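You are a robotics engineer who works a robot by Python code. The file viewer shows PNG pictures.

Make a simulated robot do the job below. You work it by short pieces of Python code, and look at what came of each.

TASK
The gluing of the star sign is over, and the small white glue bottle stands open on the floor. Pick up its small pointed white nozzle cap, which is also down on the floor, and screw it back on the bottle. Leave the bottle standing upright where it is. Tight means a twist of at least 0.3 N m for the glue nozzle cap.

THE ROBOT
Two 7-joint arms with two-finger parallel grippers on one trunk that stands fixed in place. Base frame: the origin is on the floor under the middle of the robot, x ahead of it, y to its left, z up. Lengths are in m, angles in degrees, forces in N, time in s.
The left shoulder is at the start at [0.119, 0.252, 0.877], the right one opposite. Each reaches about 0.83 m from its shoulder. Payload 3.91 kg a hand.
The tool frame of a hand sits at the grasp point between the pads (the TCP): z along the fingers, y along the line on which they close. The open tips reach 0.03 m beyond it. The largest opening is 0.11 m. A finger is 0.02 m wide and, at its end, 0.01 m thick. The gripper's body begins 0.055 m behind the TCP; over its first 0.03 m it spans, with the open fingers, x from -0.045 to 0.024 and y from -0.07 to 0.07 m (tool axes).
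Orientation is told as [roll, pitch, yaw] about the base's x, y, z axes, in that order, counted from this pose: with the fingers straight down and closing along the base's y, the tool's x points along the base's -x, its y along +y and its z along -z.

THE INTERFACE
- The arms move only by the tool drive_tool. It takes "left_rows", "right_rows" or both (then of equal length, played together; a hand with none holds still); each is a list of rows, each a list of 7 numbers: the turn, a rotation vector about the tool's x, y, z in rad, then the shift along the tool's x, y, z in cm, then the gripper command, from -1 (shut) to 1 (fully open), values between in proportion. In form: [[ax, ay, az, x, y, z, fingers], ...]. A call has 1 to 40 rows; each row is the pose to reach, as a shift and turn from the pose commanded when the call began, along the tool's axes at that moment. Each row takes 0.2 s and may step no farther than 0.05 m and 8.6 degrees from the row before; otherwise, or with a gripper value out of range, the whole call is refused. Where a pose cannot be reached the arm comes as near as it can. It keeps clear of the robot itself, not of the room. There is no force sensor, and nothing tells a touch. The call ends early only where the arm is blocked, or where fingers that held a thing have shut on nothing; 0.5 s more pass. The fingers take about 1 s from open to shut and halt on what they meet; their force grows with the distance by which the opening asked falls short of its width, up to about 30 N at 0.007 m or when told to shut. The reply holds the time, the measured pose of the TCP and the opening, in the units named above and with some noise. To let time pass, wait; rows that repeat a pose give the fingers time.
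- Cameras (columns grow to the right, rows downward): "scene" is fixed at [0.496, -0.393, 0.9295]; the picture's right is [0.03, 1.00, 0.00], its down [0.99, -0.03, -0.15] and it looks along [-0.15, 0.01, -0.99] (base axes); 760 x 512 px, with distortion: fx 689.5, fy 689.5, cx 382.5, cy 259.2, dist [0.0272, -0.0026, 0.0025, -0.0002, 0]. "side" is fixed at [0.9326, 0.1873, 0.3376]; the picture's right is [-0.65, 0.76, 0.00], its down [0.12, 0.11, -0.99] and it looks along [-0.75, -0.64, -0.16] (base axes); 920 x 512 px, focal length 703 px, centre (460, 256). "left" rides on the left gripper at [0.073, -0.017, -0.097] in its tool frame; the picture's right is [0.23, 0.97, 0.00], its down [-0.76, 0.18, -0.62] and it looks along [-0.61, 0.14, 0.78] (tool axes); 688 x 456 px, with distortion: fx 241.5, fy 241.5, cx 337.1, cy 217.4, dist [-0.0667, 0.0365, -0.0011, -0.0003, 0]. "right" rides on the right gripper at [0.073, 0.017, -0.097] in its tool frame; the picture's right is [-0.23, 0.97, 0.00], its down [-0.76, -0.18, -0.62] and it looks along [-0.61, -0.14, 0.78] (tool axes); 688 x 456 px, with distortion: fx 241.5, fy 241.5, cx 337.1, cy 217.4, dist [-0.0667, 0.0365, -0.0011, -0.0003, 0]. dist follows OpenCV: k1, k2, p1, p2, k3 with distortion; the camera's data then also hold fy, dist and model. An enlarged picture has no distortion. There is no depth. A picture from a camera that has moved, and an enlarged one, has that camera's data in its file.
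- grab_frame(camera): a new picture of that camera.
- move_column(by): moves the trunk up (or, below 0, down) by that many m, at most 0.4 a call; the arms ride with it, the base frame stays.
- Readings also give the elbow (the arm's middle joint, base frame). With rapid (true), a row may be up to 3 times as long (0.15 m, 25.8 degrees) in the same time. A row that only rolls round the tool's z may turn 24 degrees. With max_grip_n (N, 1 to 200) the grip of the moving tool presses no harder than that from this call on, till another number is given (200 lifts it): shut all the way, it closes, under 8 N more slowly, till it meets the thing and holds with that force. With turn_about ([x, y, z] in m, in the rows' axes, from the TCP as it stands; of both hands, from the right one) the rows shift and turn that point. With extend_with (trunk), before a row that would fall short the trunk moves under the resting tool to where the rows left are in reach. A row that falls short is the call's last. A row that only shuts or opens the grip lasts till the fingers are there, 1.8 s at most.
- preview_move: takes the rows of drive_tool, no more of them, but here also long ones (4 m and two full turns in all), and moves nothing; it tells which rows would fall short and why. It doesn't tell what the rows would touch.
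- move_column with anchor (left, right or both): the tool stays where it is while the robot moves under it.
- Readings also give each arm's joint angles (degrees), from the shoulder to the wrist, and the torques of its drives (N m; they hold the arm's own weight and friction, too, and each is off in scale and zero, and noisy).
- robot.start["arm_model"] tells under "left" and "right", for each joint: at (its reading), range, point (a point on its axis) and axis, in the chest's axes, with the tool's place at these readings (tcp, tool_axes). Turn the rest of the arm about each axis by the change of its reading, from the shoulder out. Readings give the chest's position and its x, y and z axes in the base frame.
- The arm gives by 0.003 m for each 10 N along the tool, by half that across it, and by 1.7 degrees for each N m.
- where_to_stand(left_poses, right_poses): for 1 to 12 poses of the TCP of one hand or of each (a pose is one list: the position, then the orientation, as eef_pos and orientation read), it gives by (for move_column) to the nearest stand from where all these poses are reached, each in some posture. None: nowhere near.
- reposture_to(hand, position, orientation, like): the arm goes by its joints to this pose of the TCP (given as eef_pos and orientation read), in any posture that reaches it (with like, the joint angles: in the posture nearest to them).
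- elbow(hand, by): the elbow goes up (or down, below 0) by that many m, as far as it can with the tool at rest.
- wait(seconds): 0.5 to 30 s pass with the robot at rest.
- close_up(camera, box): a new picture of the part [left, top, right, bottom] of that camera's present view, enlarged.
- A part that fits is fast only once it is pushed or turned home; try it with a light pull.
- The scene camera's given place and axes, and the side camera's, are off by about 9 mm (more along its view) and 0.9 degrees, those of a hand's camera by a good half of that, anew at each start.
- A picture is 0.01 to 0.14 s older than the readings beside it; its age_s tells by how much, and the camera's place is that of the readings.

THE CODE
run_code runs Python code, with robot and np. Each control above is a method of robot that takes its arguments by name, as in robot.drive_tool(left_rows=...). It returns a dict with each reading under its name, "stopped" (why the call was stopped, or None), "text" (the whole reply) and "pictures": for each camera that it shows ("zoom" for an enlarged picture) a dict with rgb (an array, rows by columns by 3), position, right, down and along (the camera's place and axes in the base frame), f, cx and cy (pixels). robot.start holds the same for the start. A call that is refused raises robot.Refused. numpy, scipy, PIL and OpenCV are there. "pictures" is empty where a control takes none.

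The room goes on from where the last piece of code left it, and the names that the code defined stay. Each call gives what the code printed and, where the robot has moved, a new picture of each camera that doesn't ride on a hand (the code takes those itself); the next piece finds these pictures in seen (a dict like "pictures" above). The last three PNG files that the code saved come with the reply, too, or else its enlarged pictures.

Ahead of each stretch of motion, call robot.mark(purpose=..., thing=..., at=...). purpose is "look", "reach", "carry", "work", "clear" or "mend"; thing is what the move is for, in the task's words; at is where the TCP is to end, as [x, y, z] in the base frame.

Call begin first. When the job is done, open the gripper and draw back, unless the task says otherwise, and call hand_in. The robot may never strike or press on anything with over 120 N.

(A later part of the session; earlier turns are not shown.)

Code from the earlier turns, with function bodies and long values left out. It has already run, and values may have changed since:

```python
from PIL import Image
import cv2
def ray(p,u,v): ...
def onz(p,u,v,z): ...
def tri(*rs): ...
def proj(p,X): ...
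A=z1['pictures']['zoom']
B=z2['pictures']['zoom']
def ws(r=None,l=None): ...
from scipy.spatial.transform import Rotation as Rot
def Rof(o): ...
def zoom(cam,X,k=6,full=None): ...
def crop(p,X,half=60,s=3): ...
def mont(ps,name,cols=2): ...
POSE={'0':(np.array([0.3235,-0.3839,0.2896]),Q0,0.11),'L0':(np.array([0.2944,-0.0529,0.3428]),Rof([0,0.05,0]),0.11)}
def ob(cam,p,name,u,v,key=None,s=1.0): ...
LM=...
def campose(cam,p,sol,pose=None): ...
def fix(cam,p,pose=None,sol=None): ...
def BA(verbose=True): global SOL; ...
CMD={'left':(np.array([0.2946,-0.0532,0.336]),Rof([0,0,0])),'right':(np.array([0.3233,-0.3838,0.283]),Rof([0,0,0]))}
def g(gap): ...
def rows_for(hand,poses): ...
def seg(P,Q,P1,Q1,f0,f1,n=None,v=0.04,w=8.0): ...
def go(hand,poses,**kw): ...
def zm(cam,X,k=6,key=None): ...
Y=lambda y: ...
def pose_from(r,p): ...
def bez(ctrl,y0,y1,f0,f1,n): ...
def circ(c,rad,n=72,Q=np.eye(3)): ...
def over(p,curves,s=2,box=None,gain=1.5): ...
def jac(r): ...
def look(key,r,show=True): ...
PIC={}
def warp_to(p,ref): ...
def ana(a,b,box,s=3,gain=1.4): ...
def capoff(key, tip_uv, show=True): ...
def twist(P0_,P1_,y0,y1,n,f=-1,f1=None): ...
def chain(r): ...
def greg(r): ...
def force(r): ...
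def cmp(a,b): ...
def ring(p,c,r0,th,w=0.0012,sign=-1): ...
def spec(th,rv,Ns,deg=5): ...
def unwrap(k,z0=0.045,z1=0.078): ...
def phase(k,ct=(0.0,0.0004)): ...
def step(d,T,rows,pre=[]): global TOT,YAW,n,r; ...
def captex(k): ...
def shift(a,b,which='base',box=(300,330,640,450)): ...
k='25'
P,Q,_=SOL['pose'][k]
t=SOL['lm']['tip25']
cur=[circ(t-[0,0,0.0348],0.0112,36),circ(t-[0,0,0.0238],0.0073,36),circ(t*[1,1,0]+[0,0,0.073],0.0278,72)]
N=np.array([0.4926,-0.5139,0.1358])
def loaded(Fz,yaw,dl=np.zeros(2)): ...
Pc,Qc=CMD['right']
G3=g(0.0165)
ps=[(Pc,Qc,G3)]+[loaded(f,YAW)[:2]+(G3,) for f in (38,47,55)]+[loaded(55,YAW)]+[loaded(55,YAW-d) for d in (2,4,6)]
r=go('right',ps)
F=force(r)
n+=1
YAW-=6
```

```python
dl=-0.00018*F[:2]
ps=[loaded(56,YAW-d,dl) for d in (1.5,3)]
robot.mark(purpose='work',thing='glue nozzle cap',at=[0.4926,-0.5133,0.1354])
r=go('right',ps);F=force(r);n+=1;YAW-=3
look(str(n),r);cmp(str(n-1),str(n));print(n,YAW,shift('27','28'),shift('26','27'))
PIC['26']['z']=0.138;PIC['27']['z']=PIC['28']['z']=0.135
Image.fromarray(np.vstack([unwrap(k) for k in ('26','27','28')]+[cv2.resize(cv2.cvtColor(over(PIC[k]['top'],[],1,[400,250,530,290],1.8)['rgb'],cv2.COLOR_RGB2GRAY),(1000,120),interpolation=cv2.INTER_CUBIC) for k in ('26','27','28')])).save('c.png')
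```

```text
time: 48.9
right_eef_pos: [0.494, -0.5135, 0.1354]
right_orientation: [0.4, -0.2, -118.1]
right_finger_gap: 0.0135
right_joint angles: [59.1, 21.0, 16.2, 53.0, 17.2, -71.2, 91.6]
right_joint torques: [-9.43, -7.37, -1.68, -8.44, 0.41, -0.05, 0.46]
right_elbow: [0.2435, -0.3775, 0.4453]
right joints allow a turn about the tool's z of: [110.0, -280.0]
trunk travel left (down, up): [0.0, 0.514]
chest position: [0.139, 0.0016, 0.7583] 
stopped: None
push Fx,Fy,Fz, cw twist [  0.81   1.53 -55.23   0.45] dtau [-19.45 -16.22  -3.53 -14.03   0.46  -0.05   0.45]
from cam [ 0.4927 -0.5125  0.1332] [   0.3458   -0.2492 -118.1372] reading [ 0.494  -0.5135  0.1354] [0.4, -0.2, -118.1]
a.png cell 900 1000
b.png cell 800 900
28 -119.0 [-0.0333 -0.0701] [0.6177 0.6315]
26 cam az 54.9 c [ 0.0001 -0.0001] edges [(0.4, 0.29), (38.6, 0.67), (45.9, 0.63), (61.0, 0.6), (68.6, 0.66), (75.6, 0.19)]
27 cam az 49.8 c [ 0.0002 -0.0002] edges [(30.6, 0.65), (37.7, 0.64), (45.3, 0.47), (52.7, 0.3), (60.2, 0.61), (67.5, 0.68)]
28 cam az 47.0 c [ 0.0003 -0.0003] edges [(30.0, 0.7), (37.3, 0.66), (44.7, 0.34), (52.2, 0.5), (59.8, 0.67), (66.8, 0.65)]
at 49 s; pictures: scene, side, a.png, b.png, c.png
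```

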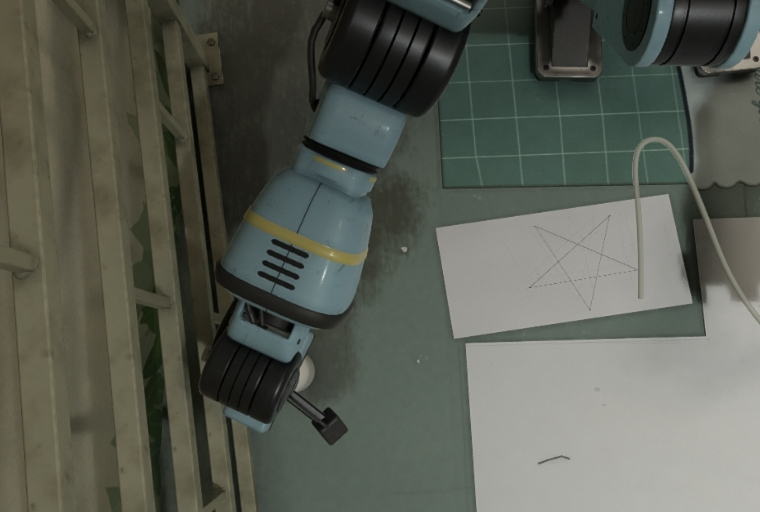

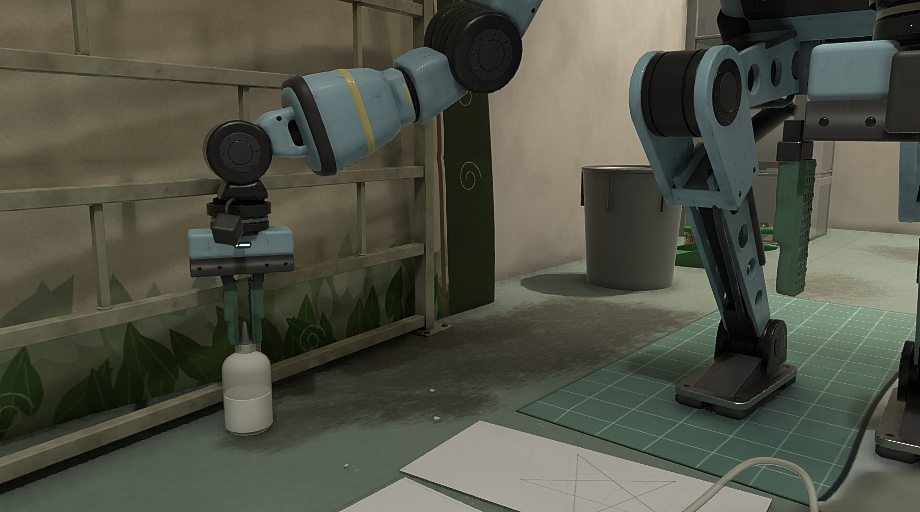

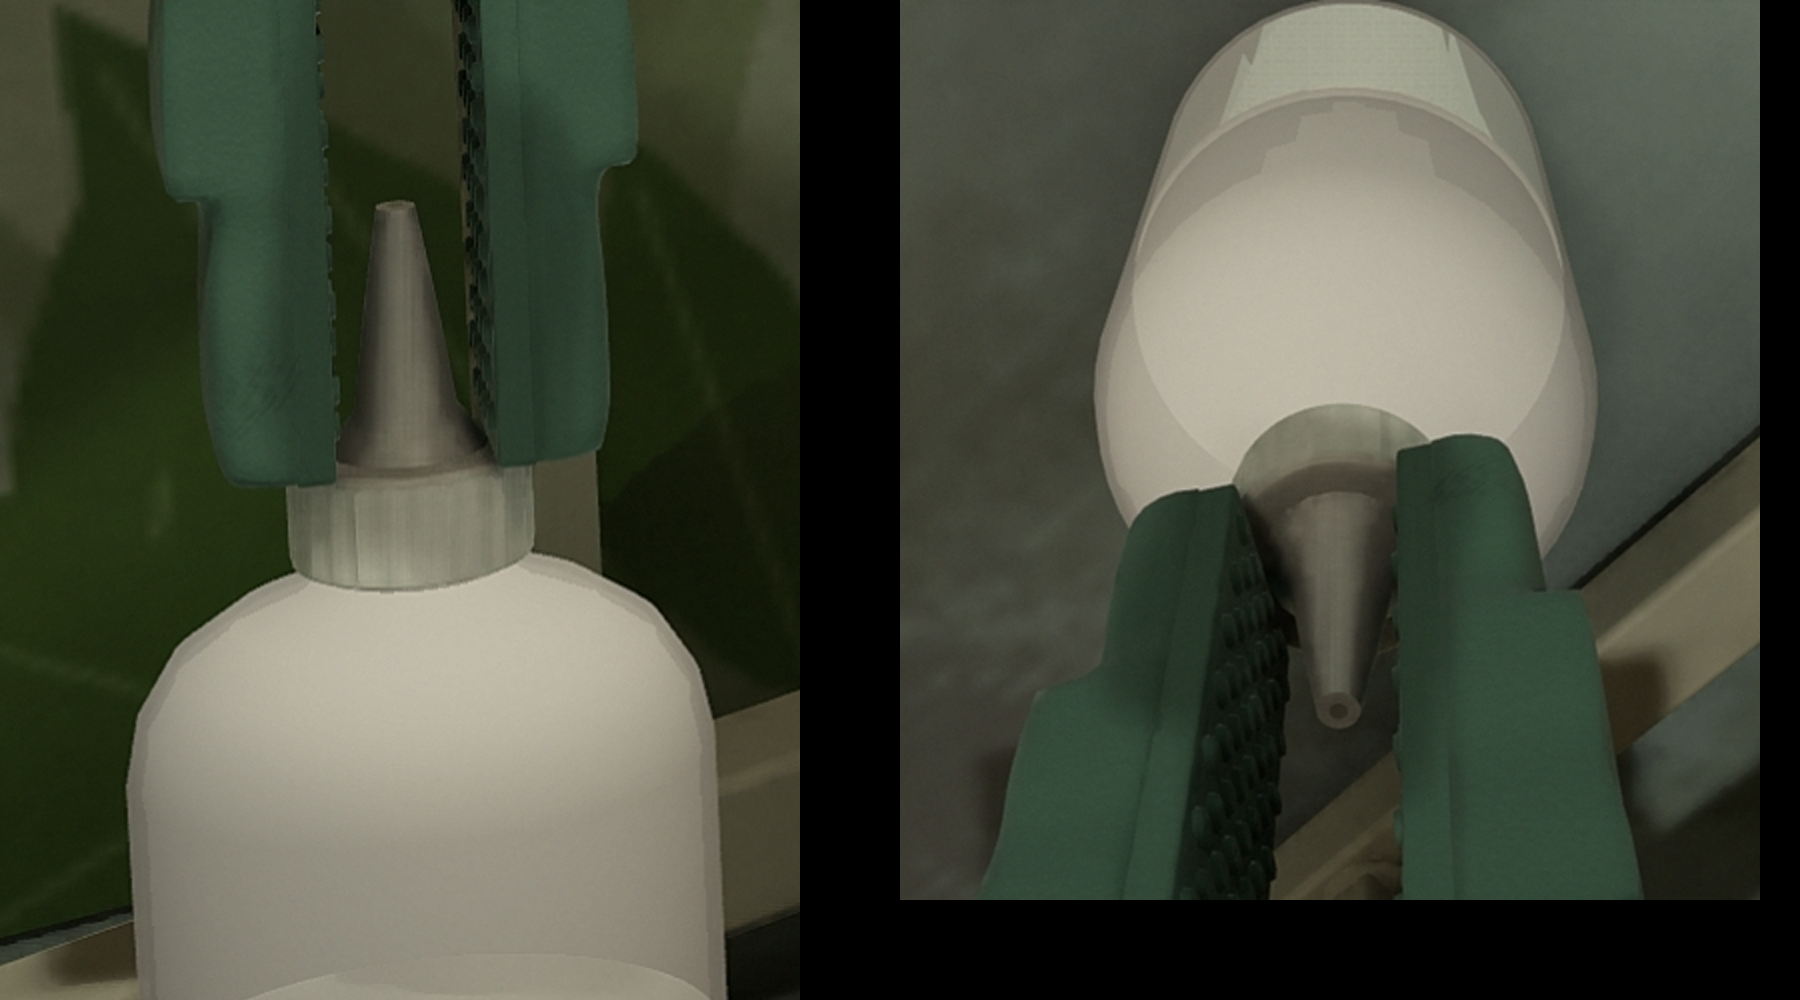

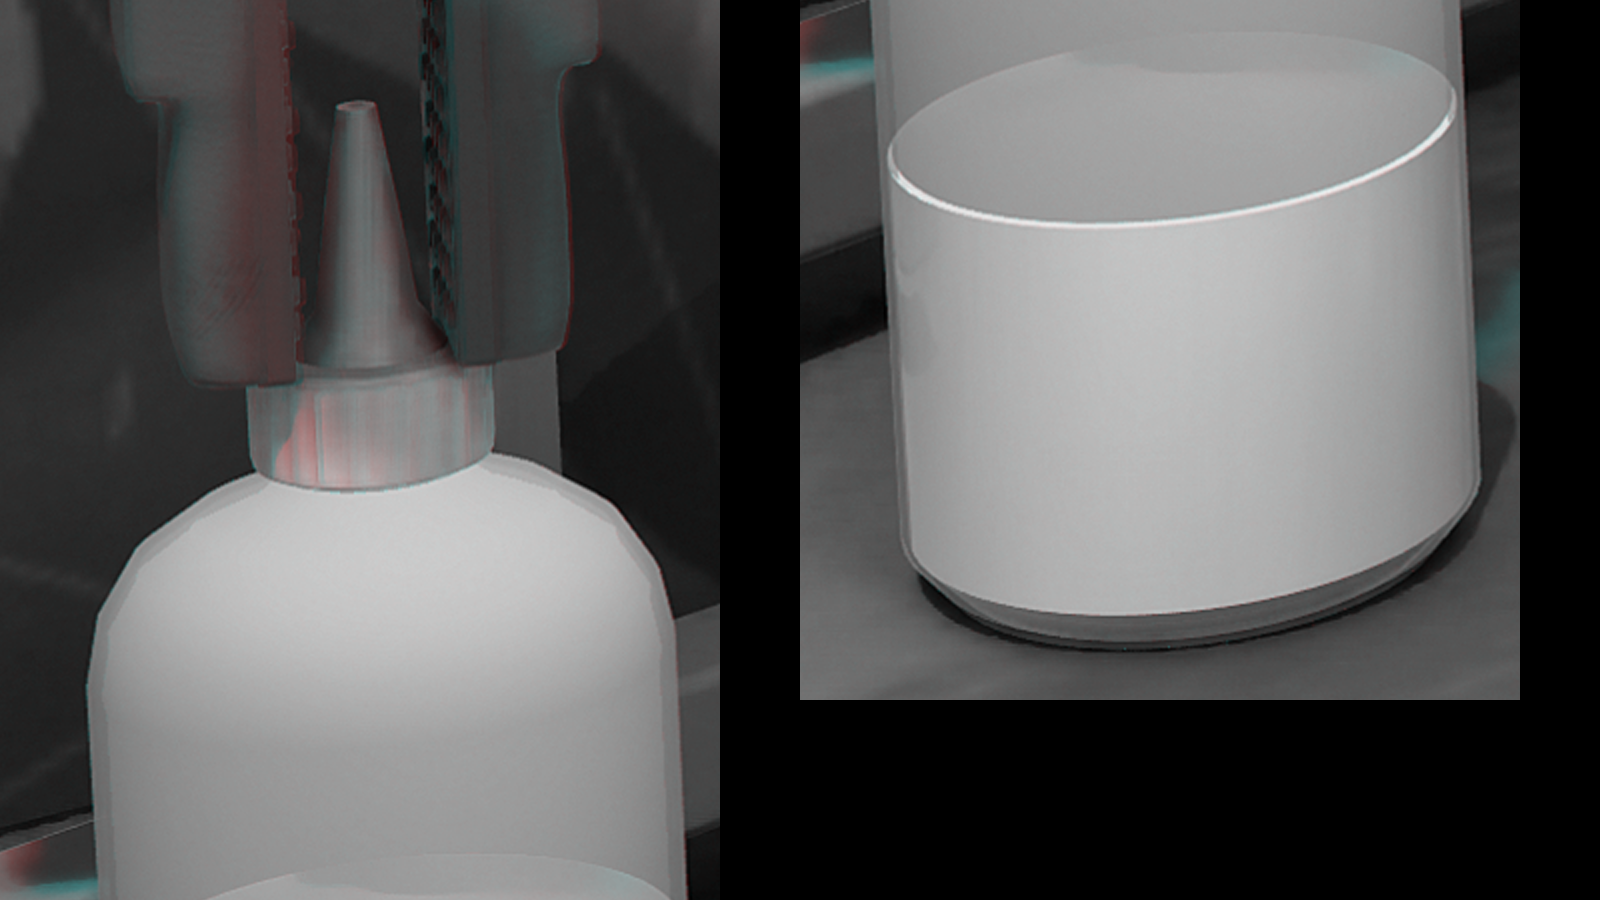

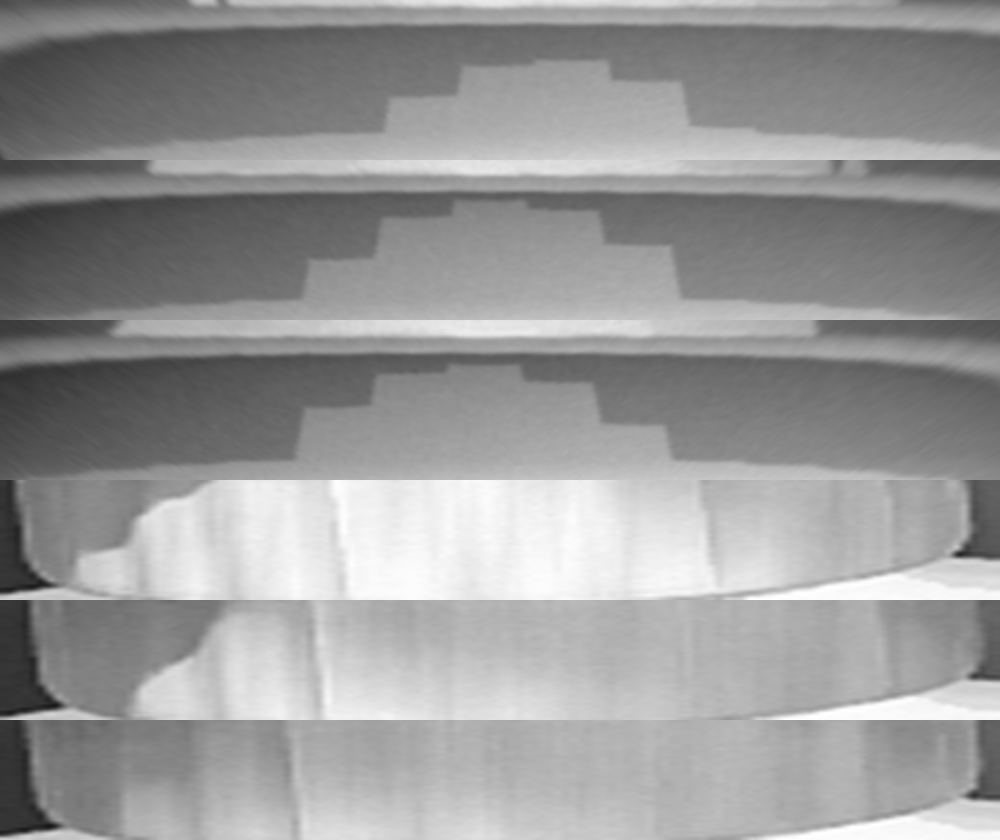

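```python
Qy=Y(YAW)
ps=[loaded(f,YAW,dl*f/56)[:2]+(G3,) for f in (48,36,22,8)]
ps+=[(np.array([N[0],N[1],0.139]),Qy,G3),(np.array([N[0],N[1],0.146]),Qy,g(0.03)),
     (np.array([N[0]+0.006,N[1]+0.012,0.157]),Qy,g(0.045)),(np.array([N[0]+0.010,N[1]+0.036,0.178]),Qy,g(0.06)),
     (np.array([0.492,-0.445,0.20]),Qy,g(0.08)),(np.array([0.468,-0.415,0.22]),Qy,g(0.098)),(np.array([0.45,-0.40,0.23]),Qy,1)]
pv=robot.preview_move(right_rows=rows_for('right',ps));print(pv['text'])
if 'every row is in reach' in pv['text']:
    robot.mark(purpose='clear',thing='glue nozzle cap',at=[0.45,-0.40,0.23])
    r=go('right',ps)
    E=robot.close_up(camera='side',box=[150,305,380,450])['pictures']['zoom']
    E2=robot.close_up(camera='scene',box=[240,290,400,410])['pictures']['zoom']
    mont([over(E,[],1),over(E2,[],1)],'a.png');mont([ana(warp_to(B,E),E['rgb'],None,1),ana(A['rgb'],E2['rgb'],None,1)],'b.png')
```

```text
every row is in reach
time: 51.5
right_eef_pos: [0.4509, -0.3953, 0.2299]
right_orientation: [0.5, -0.1, -119.1]
right_finger_gap: 0.11
right_joint angles: [41.4, 11.5, 14.0, 99.5, 12.4, -95.7, 107.4]
right_joint torques: [6.92, 5.29, 1.79, 6.14, 0.04, -0.08, -0.07]
right_elbow: [0.1475, -0.326, 0.4176]
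right joints allow a turn about the tool's z of: [70.0, -330.0]
trunk travel left (down, up): [0.0, 0.514]
chest position: [0.1412, 0.001, 0.7577] 
stopped: None
a.png cell 1000 600
b.png cell 1000 600
at 51 s; pictures: scene, side, a.png, b.png
```

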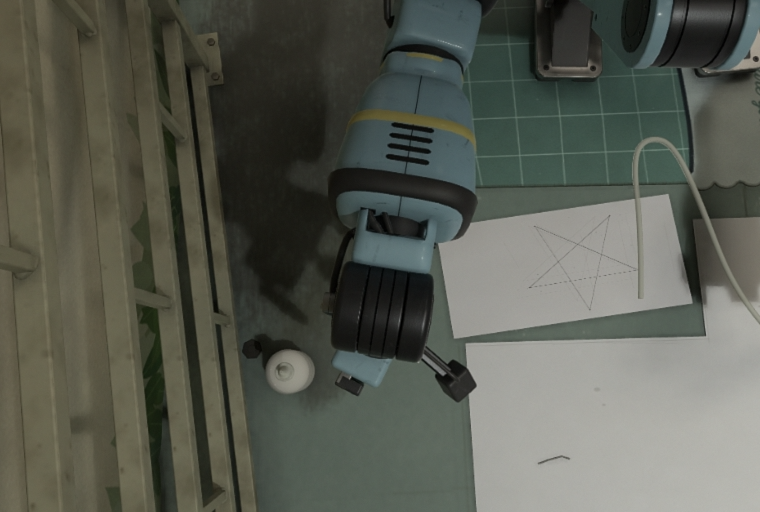

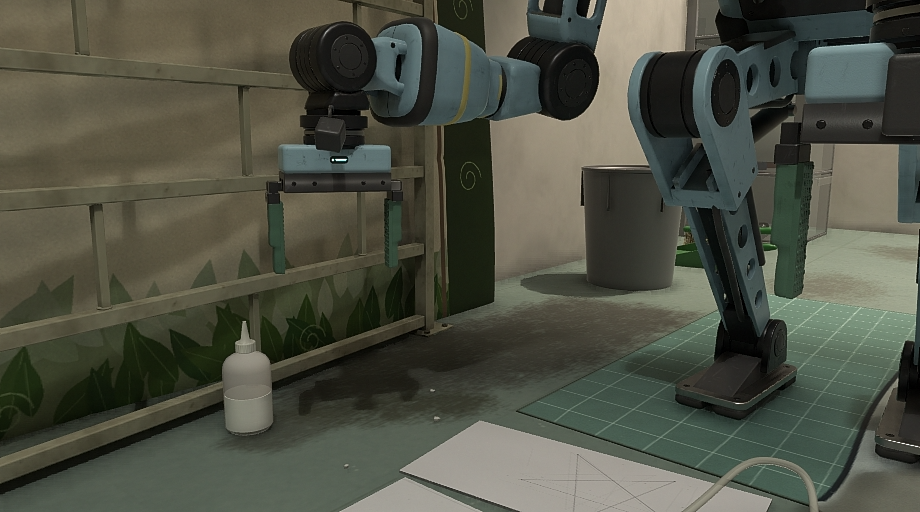

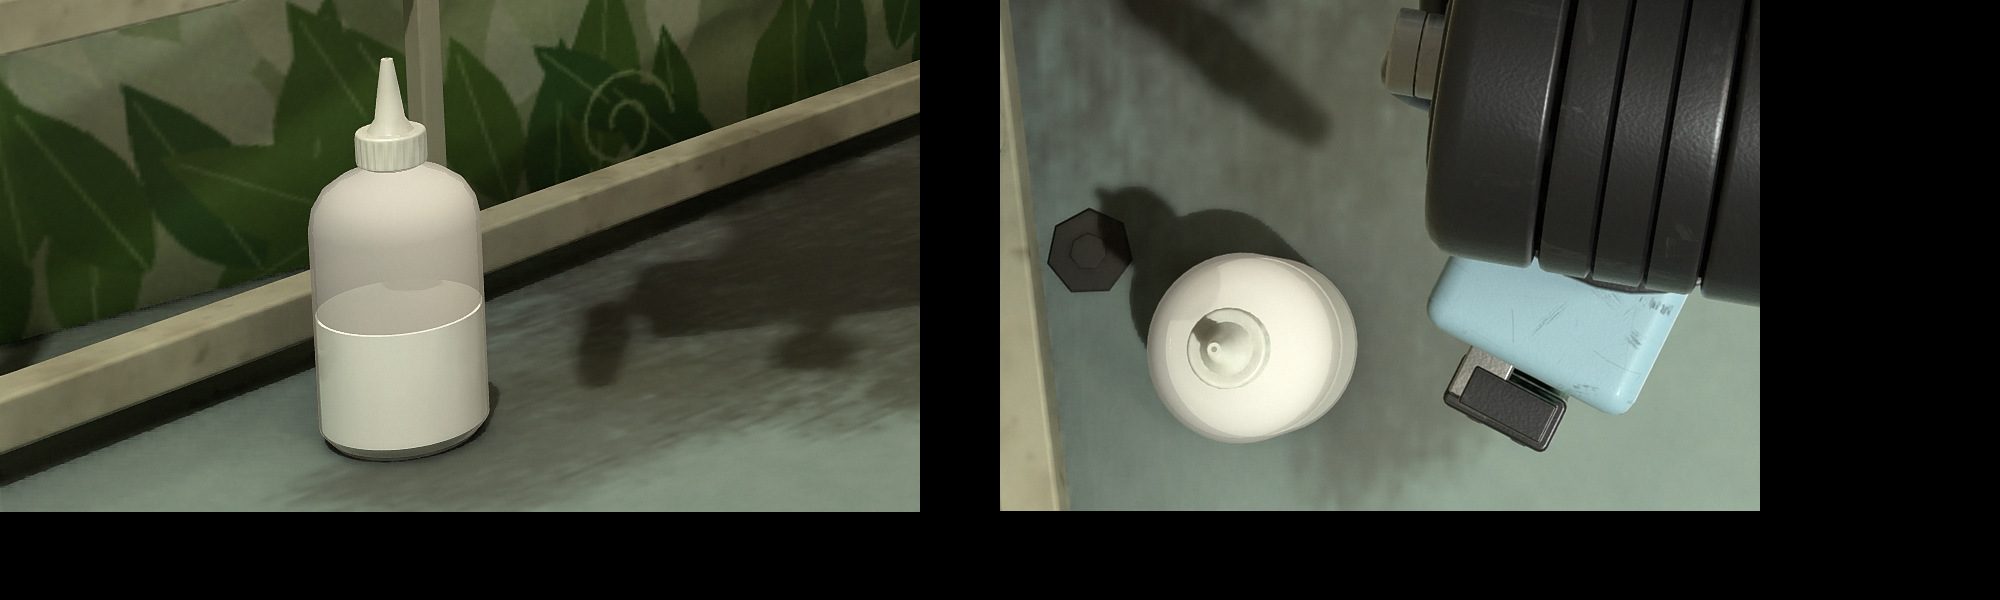

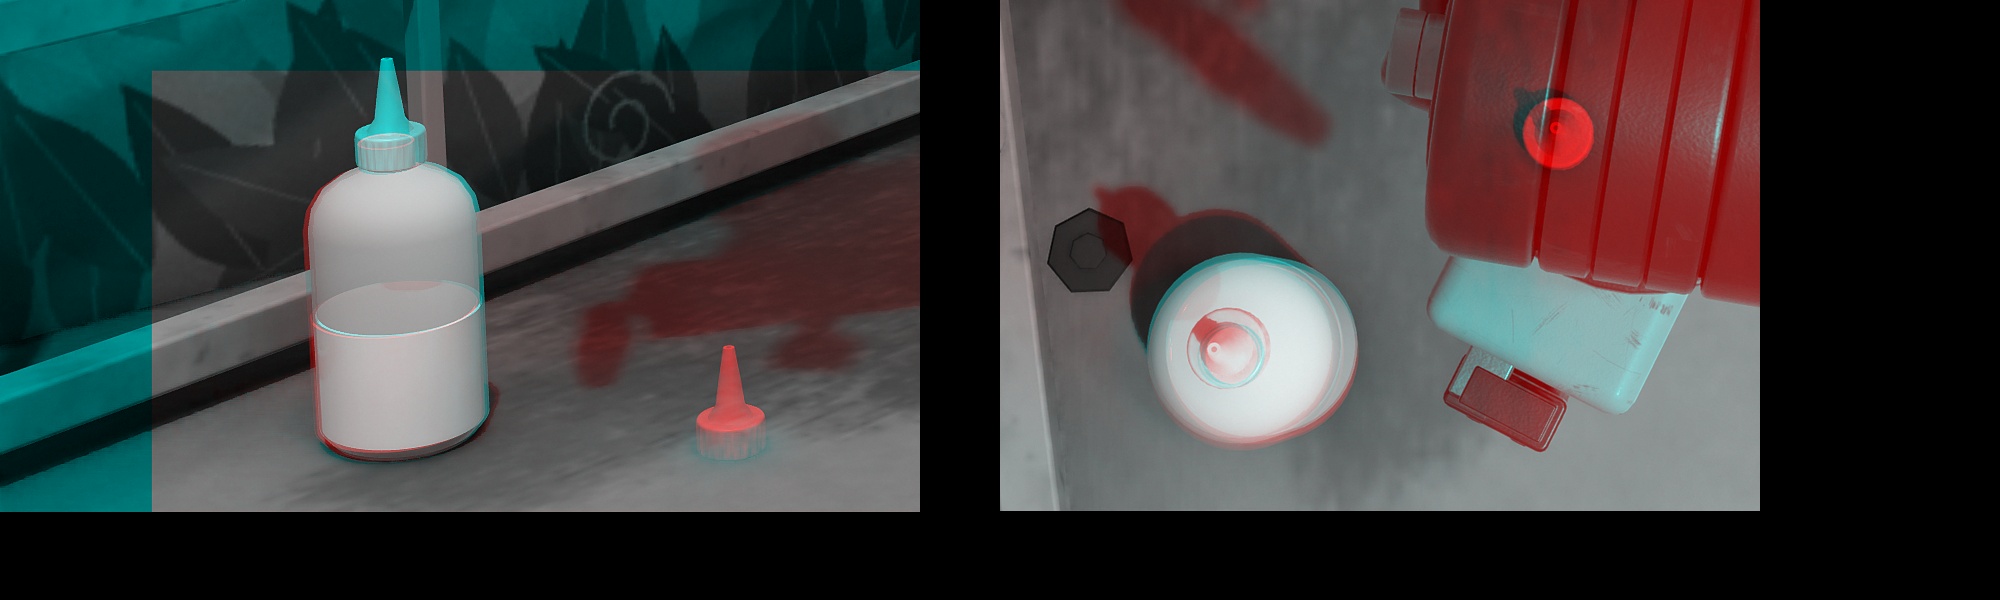

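Request:
hand_in()

```text
Handed in.
```

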